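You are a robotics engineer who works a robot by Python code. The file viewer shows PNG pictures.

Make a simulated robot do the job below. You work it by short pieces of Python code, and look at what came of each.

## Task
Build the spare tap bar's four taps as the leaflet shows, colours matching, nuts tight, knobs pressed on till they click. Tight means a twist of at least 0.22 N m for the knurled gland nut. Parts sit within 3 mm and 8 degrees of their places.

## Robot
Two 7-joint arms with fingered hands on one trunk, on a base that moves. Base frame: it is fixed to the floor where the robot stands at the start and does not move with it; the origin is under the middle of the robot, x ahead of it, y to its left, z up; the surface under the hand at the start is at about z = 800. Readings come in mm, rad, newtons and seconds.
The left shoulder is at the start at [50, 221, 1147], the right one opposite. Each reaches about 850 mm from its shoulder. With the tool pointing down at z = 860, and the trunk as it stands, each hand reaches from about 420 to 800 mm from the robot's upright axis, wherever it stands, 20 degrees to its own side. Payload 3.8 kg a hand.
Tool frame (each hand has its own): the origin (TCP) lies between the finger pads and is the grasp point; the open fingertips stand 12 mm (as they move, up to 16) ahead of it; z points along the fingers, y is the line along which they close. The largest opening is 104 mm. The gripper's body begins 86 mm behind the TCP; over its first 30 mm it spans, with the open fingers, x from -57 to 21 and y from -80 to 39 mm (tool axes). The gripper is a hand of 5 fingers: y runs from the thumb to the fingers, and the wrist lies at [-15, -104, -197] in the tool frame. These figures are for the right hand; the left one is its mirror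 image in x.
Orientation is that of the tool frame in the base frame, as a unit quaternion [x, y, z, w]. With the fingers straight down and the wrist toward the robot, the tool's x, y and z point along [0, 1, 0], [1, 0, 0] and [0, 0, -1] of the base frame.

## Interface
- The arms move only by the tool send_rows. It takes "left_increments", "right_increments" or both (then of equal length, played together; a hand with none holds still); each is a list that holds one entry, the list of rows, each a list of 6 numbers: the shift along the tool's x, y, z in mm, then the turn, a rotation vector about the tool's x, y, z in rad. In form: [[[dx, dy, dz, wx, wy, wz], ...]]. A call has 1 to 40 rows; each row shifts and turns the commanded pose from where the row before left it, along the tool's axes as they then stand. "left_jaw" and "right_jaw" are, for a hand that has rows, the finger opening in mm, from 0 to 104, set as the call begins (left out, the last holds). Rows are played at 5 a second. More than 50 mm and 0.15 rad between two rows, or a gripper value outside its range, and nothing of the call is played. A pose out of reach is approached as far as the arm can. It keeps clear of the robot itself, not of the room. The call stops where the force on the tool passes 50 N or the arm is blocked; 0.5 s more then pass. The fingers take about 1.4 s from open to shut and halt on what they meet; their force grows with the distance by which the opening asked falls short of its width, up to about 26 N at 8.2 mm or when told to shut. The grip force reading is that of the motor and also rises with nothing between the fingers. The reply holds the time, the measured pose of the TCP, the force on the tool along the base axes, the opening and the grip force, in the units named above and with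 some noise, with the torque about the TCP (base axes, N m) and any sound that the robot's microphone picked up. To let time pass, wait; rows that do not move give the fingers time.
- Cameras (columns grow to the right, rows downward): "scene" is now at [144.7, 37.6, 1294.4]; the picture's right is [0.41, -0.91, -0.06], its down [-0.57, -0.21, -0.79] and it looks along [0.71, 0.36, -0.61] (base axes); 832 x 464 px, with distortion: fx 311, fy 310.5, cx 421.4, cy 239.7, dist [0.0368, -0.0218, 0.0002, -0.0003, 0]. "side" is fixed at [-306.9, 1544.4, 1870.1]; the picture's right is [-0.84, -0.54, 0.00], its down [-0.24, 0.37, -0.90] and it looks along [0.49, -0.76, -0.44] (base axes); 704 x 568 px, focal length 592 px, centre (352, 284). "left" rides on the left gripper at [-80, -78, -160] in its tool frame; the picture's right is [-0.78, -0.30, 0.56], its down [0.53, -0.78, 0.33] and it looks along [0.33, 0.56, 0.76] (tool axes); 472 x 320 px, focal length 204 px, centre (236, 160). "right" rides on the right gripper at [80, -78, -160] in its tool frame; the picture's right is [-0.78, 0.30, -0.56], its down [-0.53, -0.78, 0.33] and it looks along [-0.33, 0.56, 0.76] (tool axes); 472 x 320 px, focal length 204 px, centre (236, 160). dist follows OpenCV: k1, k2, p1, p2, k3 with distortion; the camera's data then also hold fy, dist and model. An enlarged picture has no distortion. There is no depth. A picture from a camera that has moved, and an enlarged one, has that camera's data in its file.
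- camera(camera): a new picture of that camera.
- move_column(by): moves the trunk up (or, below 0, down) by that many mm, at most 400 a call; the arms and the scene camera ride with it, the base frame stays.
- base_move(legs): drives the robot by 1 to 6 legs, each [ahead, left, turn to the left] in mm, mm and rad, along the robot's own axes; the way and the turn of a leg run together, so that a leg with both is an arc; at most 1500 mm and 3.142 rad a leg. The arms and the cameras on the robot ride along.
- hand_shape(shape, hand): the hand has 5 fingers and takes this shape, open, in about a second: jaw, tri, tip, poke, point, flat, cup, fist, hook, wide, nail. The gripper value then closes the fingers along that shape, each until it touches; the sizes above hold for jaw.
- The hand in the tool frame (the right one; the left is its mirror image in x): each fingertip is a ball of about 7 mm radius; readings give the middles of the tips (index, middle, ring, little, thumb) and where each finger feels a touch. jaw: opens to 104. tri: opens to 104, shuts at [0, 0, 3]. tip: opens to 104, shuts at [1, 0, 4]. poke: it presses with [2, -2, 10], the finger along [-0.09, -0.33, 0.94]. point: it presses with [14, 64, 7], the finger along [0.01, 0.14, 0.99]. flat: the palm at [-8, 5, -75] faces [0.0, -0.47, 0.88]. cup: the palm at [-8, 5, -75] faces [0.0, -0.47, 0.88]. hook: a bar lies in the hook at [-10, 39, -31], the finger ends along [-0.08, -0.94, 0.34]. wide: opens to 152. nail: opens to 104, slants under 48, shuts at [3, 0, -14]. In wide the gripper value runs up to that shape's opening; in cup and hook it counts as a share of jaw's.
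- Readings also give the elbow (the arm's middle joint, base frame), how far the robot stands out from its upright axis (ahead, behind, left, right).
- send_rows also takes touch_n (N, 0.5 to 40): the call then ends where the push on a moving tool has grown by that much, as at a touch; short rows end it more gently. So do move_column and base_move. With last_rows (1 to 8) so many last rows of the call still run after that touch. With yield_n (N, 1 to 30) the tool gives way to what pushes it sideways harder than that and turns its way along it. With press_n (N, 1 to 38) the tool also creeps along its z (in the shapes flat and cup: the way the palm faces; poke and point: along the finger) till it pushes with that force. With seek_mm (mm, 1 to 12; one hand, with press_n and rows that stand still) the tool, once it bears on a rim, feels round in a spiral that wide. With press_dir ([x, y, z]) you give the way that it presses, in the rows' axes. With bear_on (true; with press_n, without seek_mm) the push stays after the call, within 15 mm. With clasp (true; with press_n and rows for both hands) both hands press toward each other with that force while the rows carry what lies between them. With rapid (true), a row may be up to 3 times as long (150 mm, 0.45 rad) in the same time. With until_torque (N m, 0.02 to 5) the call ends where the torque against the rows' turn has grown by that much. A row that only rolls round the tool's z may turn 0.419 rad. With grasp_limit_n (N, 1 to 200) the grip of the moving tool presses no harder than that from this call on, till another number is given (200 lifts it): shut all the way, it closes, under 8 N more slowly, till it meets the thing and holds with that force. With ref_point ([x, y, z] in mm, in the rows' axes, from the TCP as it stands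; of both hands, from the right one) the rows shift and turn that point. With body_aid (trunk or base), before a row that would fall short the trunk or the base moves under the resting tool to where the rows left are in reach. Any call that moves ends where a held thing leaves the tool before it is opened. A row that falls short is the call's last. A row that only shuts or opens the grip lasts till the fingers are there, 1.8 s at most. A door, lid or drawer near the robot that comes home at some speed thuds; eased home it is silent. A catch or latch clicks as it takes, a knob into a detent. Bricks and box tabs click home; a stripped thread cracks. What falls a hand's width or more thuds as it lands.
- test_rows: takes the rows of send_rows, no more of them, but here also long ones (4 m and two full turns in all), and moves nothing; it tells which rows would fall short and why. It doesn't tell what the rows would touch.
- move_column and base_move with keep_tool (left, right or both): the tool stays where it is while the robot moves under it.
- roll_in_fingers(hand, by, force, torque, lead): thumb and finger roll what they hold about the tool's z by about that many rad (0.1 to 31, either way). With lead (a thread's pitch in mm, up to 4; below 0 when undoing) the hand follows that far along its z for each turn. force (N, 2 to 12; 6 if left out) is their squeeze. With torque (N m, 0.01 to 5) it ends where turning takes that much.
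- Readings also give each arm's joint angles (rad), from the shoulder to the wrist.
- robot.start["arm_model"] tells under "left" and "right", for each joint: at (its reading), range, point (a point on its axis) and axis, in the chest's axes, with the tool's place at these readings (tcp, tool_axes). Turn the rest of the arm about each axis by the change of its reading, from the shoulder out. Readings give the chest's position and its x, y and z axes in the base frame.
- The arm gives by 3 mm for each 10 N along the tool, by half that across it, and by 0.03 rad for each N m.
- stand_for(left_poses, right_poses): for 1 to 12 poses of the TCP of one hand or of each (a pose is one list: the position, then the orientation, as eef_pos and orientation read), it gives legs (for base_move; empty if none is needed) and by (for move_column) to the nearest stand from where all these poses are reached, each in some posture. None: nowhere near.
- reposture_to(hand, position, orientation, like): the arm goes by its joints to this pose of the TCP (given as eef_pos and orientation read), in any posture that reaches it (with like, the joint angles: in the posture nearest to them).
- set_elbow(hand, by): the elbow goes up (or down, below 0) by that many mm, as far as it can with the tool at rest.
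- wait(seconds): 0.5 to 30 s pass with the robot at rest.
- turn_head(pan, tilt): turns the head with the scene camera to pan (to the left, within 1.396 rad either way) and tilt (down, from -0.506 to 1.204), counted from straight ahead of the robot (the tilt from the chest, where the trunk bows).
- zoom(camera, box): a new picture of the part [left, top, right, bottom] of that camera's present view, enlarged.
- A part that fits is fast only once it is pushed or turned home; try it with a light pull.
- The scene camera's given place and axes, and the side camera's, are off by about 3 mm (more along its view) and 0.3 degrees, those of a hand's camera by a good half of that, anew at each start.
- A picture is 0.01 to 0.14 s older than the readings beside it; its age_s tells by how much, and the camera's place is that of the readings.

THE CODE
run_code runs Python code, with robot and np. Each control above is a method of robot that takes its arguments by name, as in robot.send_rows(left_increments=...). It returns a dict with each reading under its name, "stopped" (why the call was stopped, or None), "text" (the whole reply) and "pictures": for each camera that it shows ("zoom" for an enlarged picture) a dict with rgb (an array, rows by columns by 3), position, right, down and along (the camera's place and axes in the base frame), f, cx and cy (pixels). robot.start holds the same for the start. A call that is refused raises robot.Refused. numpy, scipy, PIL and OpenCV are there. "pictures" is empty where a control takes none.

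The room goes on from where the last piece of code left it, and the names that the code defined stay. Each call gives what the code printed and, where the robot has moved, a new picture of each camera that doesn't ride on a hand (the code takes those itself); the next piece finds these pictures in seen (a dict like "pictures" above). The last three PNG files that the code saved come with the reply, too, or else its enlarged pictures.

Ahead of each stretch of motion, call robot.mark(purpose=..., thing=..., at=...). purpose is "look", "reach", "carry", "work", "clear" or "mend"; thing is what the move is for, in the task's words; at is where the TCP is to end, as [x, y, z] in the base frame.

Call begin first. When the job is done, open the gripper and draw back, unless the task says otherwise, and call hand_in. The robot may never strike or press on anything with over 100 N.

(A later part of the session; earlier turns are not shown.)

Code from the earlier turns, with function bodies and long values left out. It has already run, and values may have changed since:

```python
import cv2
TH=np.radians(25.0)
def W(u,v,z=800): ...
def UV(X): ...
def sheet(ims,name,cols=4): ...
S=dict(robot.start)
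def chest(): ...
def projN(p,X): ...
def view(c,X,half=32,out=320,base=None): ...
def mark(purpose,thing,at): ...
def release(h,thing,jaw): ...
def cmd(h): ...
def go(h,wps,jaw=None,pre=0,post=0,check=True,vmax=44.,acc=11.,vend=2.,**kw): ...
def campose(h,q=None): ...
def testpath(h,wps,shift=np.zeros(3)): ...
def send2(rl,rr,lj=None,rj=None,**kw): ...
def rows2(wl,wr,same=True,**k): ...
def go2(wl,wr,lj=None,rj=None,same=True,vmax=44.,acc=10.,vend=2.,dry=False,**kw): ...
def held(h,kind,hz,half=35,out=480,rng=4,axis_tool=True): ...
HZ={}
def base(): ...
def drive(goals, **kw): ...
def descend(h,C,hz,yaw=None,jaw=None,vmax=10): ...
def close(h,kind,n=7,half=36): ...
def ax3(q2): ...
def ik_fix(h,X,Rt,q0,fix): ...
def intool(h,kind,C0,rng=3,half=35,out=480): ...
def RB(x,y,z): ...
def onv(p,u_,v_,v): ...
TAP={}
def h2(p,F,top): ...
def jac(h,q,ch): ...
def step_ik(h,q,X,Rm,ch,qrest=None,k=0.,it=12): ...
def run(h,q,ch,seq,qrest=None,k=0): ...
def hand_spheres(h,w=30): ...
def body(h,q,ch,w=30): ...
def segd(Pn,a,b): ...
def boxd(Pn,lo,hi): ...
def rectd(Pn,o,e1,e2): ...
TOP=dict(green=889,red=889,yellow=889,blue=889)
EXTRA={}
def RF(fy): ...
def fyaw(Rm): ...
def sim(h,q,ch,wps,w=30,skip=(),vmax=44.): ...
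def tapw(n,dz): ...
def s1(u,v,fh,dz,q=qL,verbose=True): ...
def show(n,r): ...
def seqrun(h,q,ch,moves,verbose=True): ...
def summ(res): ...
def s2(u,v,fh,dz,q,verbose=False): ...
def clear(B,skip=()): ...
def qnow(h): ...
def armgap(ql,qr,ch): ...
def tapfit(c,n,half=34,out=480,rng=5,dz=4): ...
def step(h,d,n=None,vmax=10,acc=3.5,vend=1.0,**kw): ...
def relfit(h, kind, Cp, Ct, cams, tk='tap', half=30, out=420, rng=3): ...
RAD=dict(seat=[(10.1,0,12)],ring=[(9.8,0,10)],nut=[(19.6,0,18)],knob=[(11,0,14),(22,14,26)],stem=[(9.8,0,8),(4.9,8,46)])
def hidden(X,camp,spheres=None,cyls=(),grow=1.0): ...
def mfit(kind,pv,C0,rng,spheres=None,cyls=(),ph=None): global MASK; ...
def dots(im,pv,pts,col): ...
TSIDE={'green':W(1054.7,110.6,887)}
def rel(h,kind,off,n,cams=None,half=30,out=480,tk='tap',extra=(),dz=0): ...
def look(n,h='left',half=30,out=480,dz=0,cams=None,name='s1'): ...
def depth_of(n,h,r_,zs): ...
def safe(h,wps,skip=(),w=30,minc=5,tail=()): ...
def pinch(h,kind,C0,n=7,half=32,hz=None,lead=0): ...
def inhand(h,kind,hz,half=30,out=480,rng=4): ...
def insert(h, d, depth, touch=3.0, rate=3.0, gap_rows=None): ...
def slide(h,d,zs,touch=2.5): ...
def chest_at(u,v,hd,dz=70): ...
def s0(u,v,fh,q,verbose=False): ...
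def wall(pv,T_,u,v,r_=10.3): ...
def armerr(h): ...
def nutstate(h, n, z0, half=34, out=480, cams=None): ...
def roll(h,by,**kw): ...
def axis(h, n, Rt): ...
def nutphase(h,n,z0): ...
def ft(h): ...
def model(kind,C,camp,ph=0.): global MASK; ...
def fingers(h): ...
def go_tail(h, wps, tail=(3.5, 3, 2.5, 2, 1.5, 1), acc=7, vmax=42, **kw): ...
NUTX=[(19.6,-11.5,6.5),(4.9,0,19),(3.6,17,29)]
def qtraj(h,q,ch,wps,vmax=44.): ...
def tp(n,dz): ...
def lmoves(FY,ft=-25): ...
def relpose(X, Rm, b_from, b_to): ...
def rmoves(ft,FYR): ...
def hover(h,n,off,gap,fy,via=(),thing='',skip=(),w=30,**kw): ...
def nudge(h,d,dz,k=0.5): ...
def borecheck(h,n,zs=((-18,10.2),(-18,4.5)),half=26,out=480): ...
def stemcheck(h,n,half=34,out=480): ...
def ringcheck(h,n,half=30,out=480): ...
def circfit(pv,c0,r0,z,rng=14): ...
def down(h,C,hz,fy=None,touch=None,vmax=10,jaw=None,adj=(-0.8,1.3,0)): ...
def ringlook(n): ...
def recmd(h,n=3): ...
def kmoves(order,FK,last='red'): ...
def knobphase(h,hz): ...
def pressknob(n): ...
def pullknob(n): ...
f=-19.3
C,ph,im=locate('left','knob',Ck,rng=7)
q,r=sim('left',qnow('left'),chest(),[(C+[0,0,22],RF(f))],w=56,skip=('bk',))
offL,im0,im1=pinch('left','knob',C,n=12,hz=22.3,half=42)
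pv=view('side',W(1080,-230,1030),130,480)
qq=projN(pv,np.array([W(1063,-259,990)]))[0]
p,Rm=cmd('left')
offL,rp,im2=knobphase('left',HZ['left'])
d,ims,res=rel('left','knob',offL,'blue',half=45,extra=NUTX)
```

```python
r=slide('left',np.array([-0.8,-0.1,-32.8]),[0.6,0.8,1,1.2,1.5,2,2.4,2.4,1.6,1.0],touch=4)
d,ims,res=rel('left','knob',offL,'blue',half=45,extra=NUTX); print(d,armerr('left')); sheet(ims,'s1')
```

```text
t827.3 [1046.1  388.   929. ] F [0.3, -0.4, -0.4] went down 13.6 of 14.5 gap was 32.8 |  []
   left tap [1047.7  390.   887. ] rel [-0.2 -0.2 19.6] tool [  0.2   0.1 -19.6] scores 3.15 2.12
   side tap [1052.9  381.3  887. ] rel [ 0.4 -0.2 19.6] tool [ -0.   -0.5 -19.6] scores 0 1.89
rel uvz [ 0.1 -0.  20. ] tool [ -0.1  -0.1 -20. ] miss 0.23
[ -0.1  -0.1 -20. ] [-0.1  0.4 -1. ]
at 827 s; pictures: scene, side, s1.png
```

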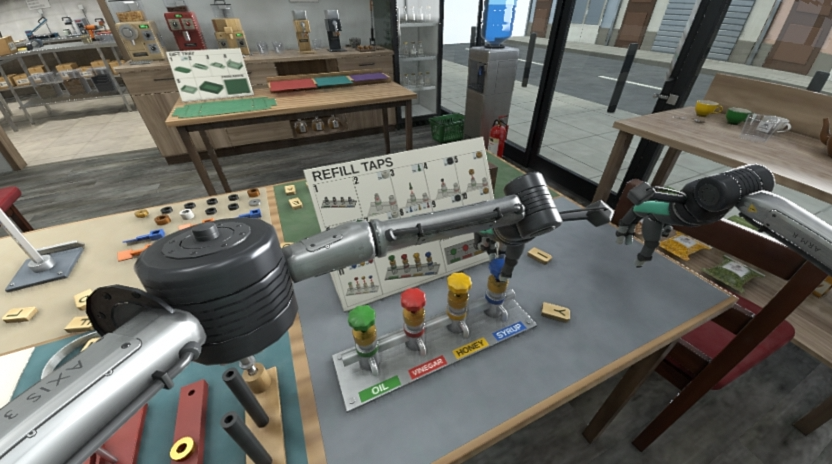

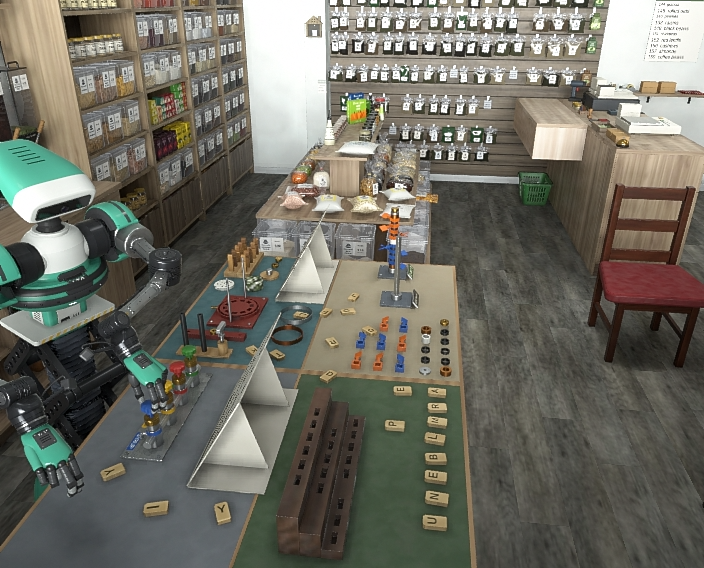

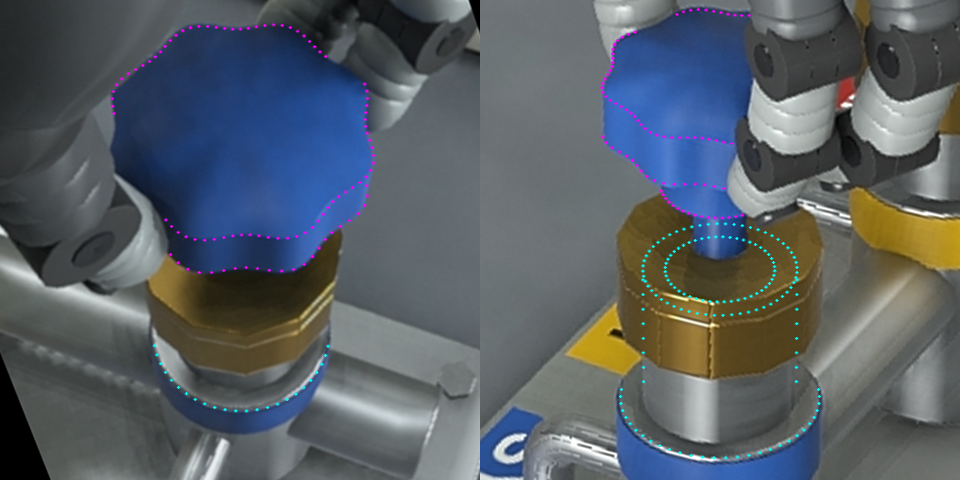

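```python
hd=pressknob('blue'); print(hd)
if hd: pullknob('blue')
d,ims,res=rel('left','knob',offL,'blue',half=45,extra=NUTX); print(d,armerr('left')); sheet(ims,'s1')
```

```text
t829.5 left [1047.8  387.7  926.5] err  yaw 156.9 tilt 0.5 F [-1.3, -1.1, 13.0] w 32.6 g 22.0 stop None
    heard: snap
snap
ease 7.4
t831.2 left [1046.8  387.7  928.2] err [-0.8  0.2 -1.4] yaw 156.9 tilt 0.1 F [-1.1, -0.2, -5.1] w 31.7 g 21.8 stop None
['left_mean force: [-0.38, -0.51, -5.06]']
   left tap [1047.7  388.3  887. ] rel [-0.2 -0.3 18.9] tool [  0.3   0.1 -18.9] scores 3.15 2.15
   side tap [1052.9  381.3  887. ] rel [-0.5  0.6 18.9] tool [ -0.4   0.6 -18.9] scores 0 2.0
rel uvz [-0.3 -0.2 18.6] tool [  0.3   0.2 -18.6] miss 0.28
[  0.3   0.2 -18.6] [ 0.7 -0.3  1.4]
at 831 s; pictures: scene, side, s1.png
```

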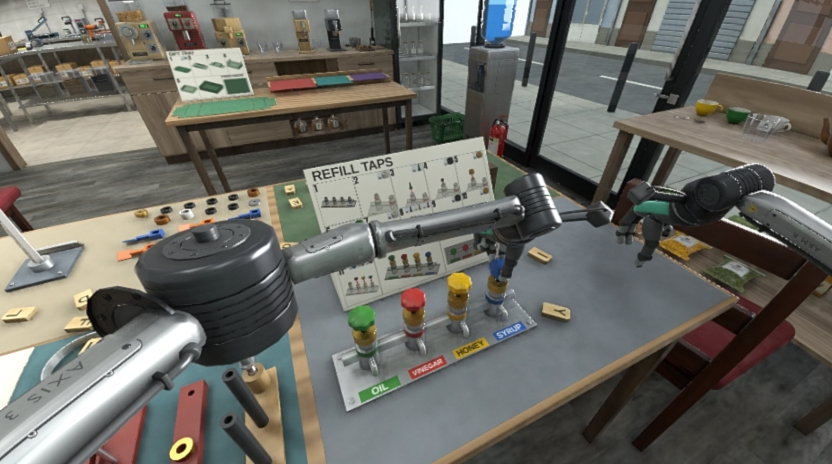

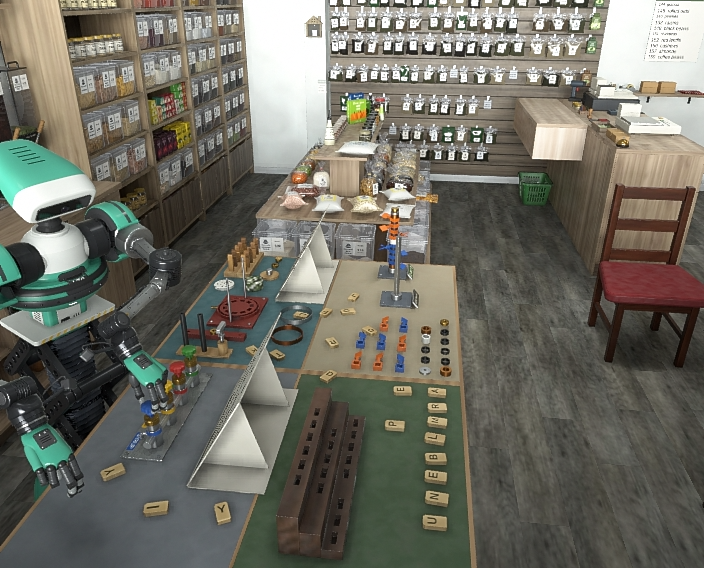

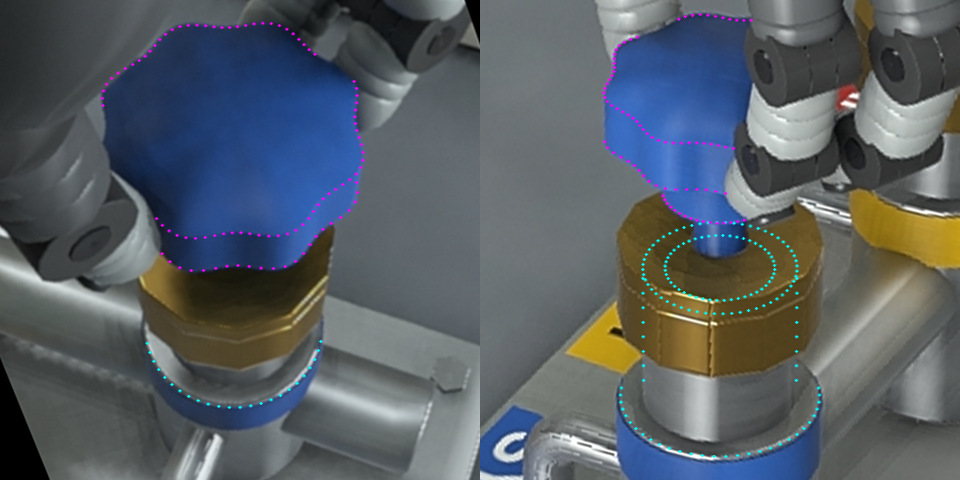

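```python
release('left','blue knob',62); TOP['blue']=934
p,Rm=cmd('left'); X=W(1110,350,1065)
wps=[(p+[0,0,70],Rm,40),(X,RF(-42))]
q=safe('left',wps,skip=('blue',),w=62); print(armgap(q,qnow('right'),chest()))
mark('clear','blue knob',X); go('left',wps,acc=8)
ims=[]
for n in('green','red','yellow','blue'):
    pv=view('side',TSIDE[n]+[0,0,14],44,440); Ck,phk,s_,pts=mfit('knob',pv,TSIDE[n]+[0,0,18.2],3)
    Cn,_,s2,p2=mfit('nut',pv,TSIDE[n]+[0,0,-11.3],2.5,None,[(Ck,)+x for x in RAD['knob']])
    print(n,'knob off',UV(Ck-TSIDE[n]),'phase',round((np.degrees(phk-TH)+22.5)%45-22.5,1),round(s_,2),'nut off',UV(Cn-TSIDE[n]),round(s2,2)); ims.append(dots(dots(pv['rgb'].copy(),pv,pts,(255,0,255)),pv,p2,(0,255,255)))
sheet(ims,'s1')
a=view('scene',W(1050,255,880),200,800)['rgb']; b_=view('scene',W(860,330,900),170,800)['rgb']; sheet([a,b_],'s2')
s0=robot.start['pictures']['side']['rgb']; s1_=robot.camera(camera='side')['pictures']['side']['rgb']
sheet([cv2.resize(x[190:568,40:500],None,fx=2,fy=2,interpolation=cv2.INTER_CUBIC) for x in(s0,s1_)],'s3')
```

```text
sim err 0.0 mg 0.29 j 2 q2 0.09 (53, 'yellow', 5) [1112.0, -45.0, 1188.0]
139.7966460640565
t836.1 left [1108.6  348.2 1064.1] err [-1.4 -1.8 -0.9] yaw 138.2 tilt 0.1 F [0.5, 0.8, -0.3] w 61.3 g 0.0 stop None
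green knob off [ 0.1 -0.1 18.2] phase 1.3 1.94 nut off [ -0.2   0.1 -11.3] 2.41
red knob off [-0.2 -0.7 18.2] phase 0.4 2.02 nut off [  0.1  -0.2 -11.3] 2.44
yellow knob off [-0.3  0.1 18.2] phase 0.5 2.43 nut off [ -0.2   0.1 -11.3] 2.62
blue knob off [-0.  -0.2 18.2] phase -0.2 2.06 nut off [ -0.1  -0.  -11.3] 2.55
at 836 s; pictures: scene, side, s1.png, s2.png, s3.png
```

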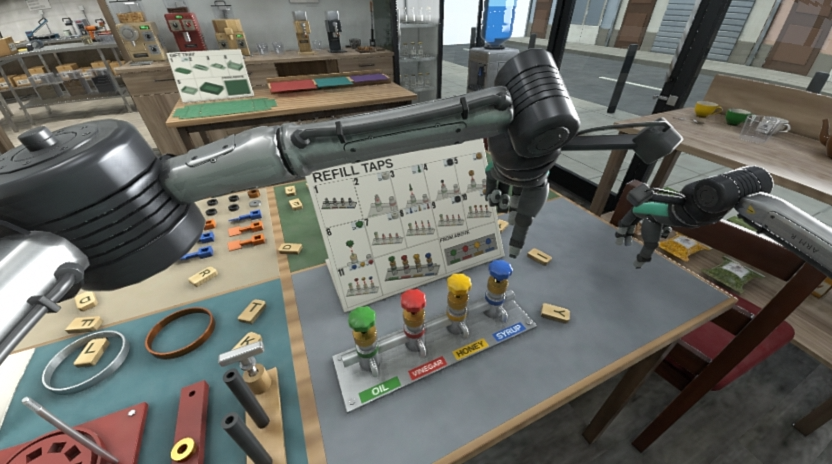

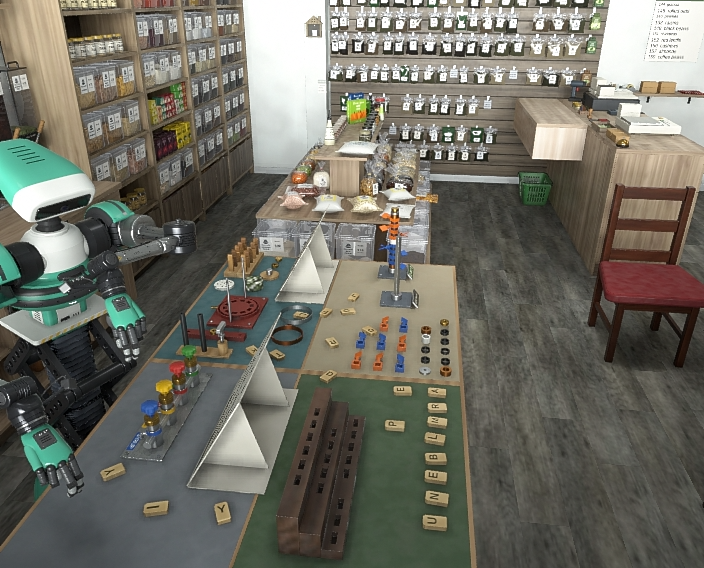

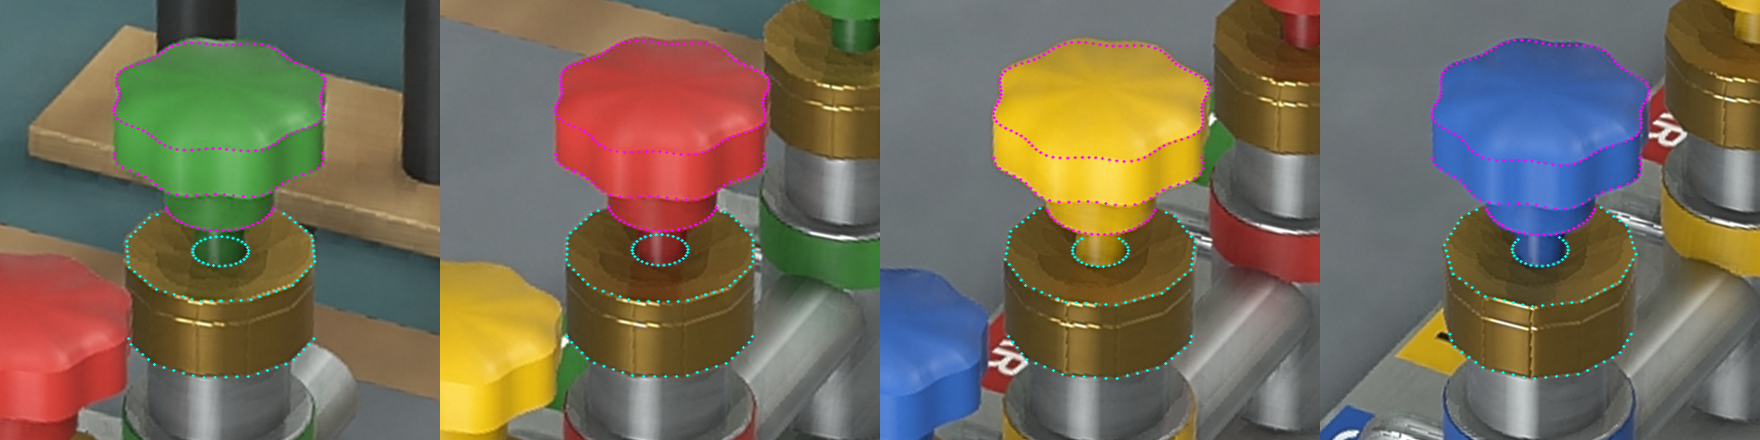

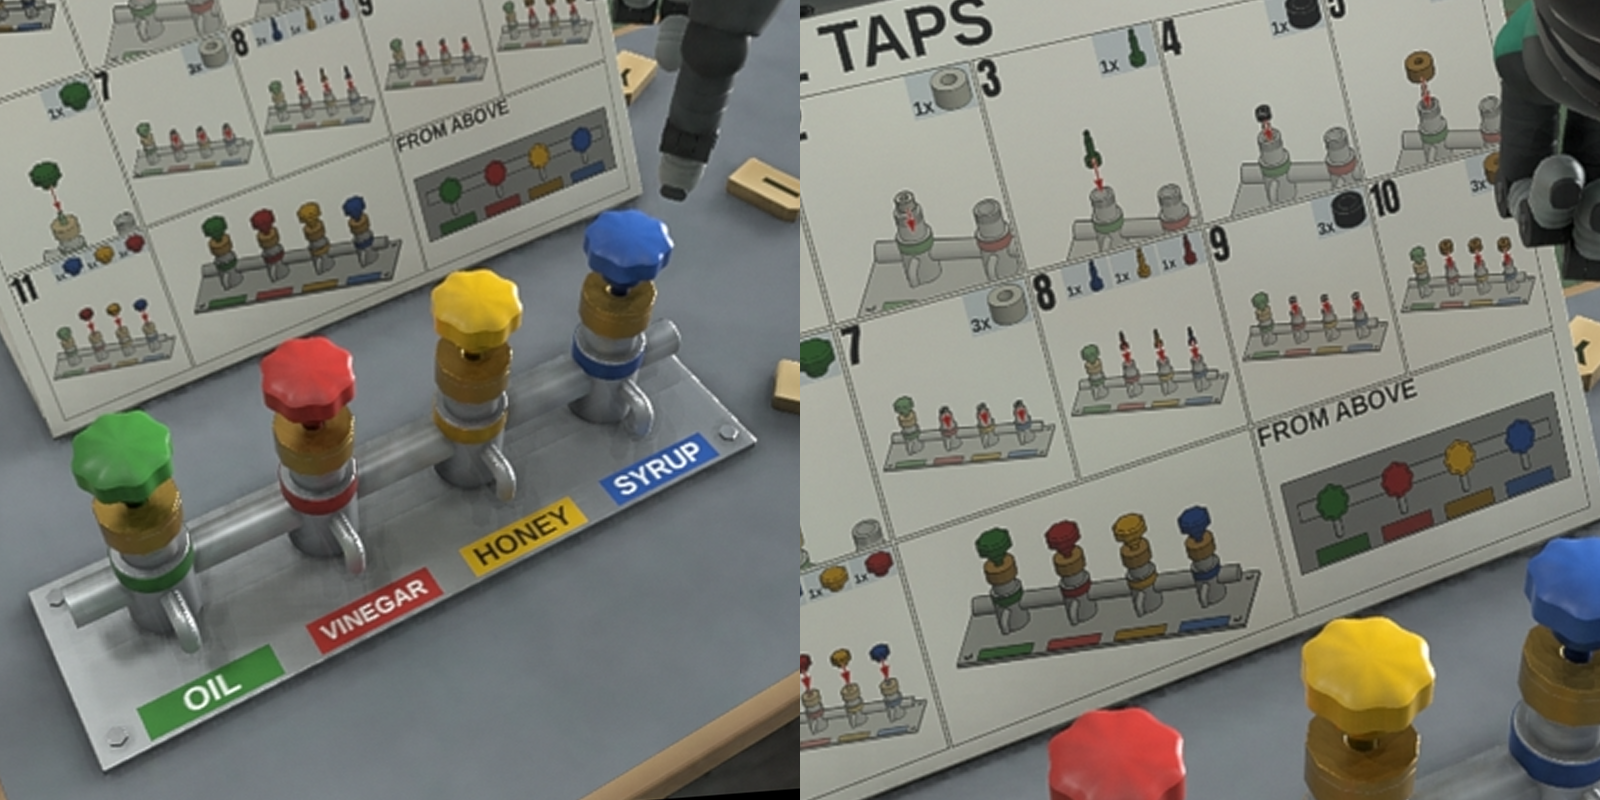

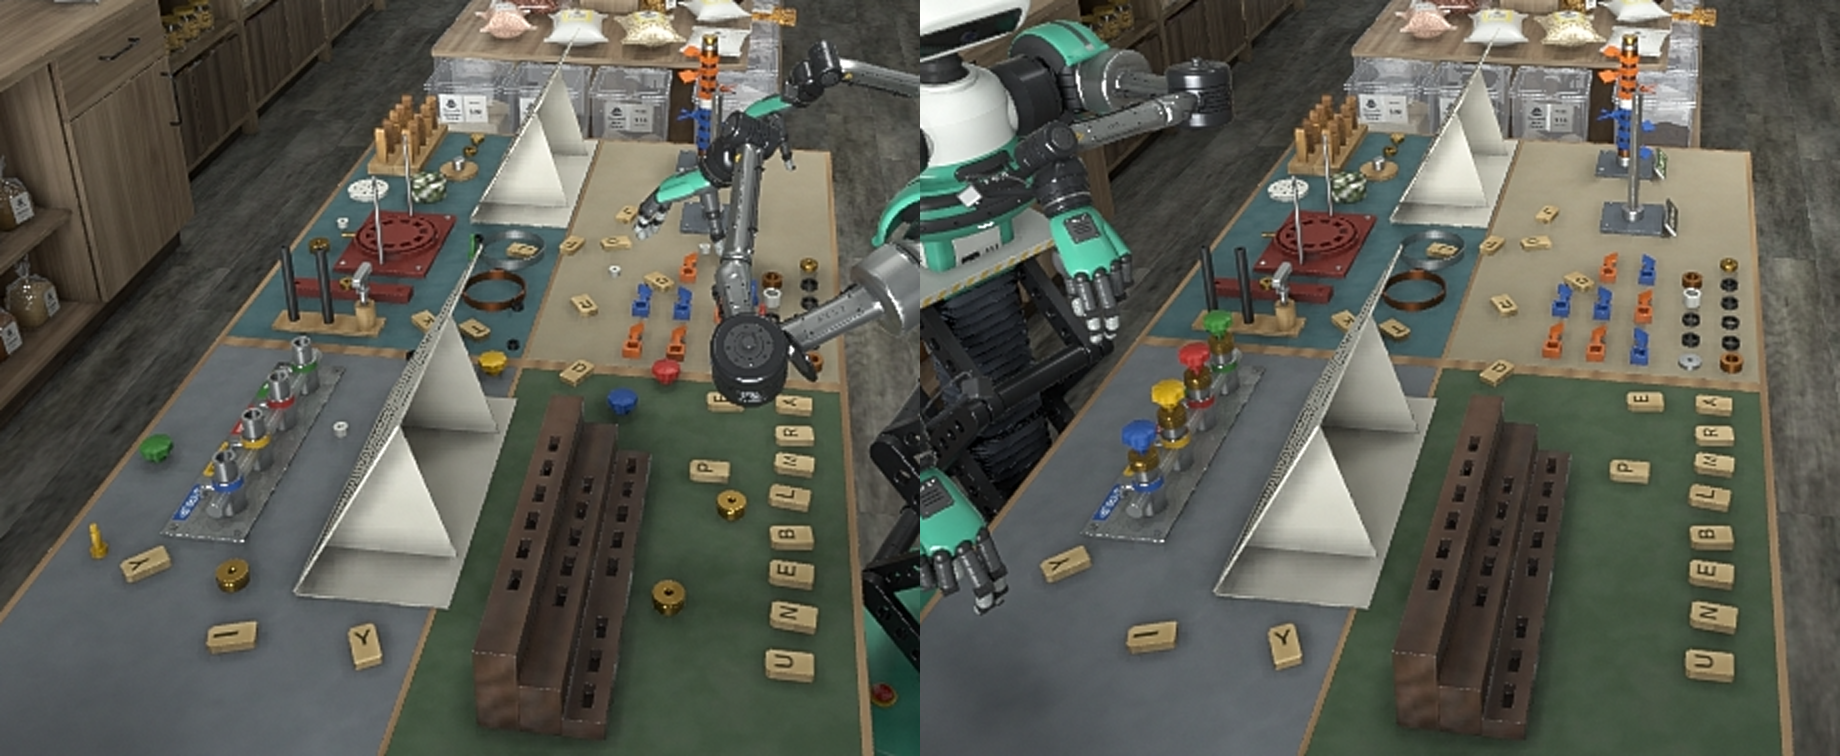

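Request:
hand_in()

```text
Handed in.
```

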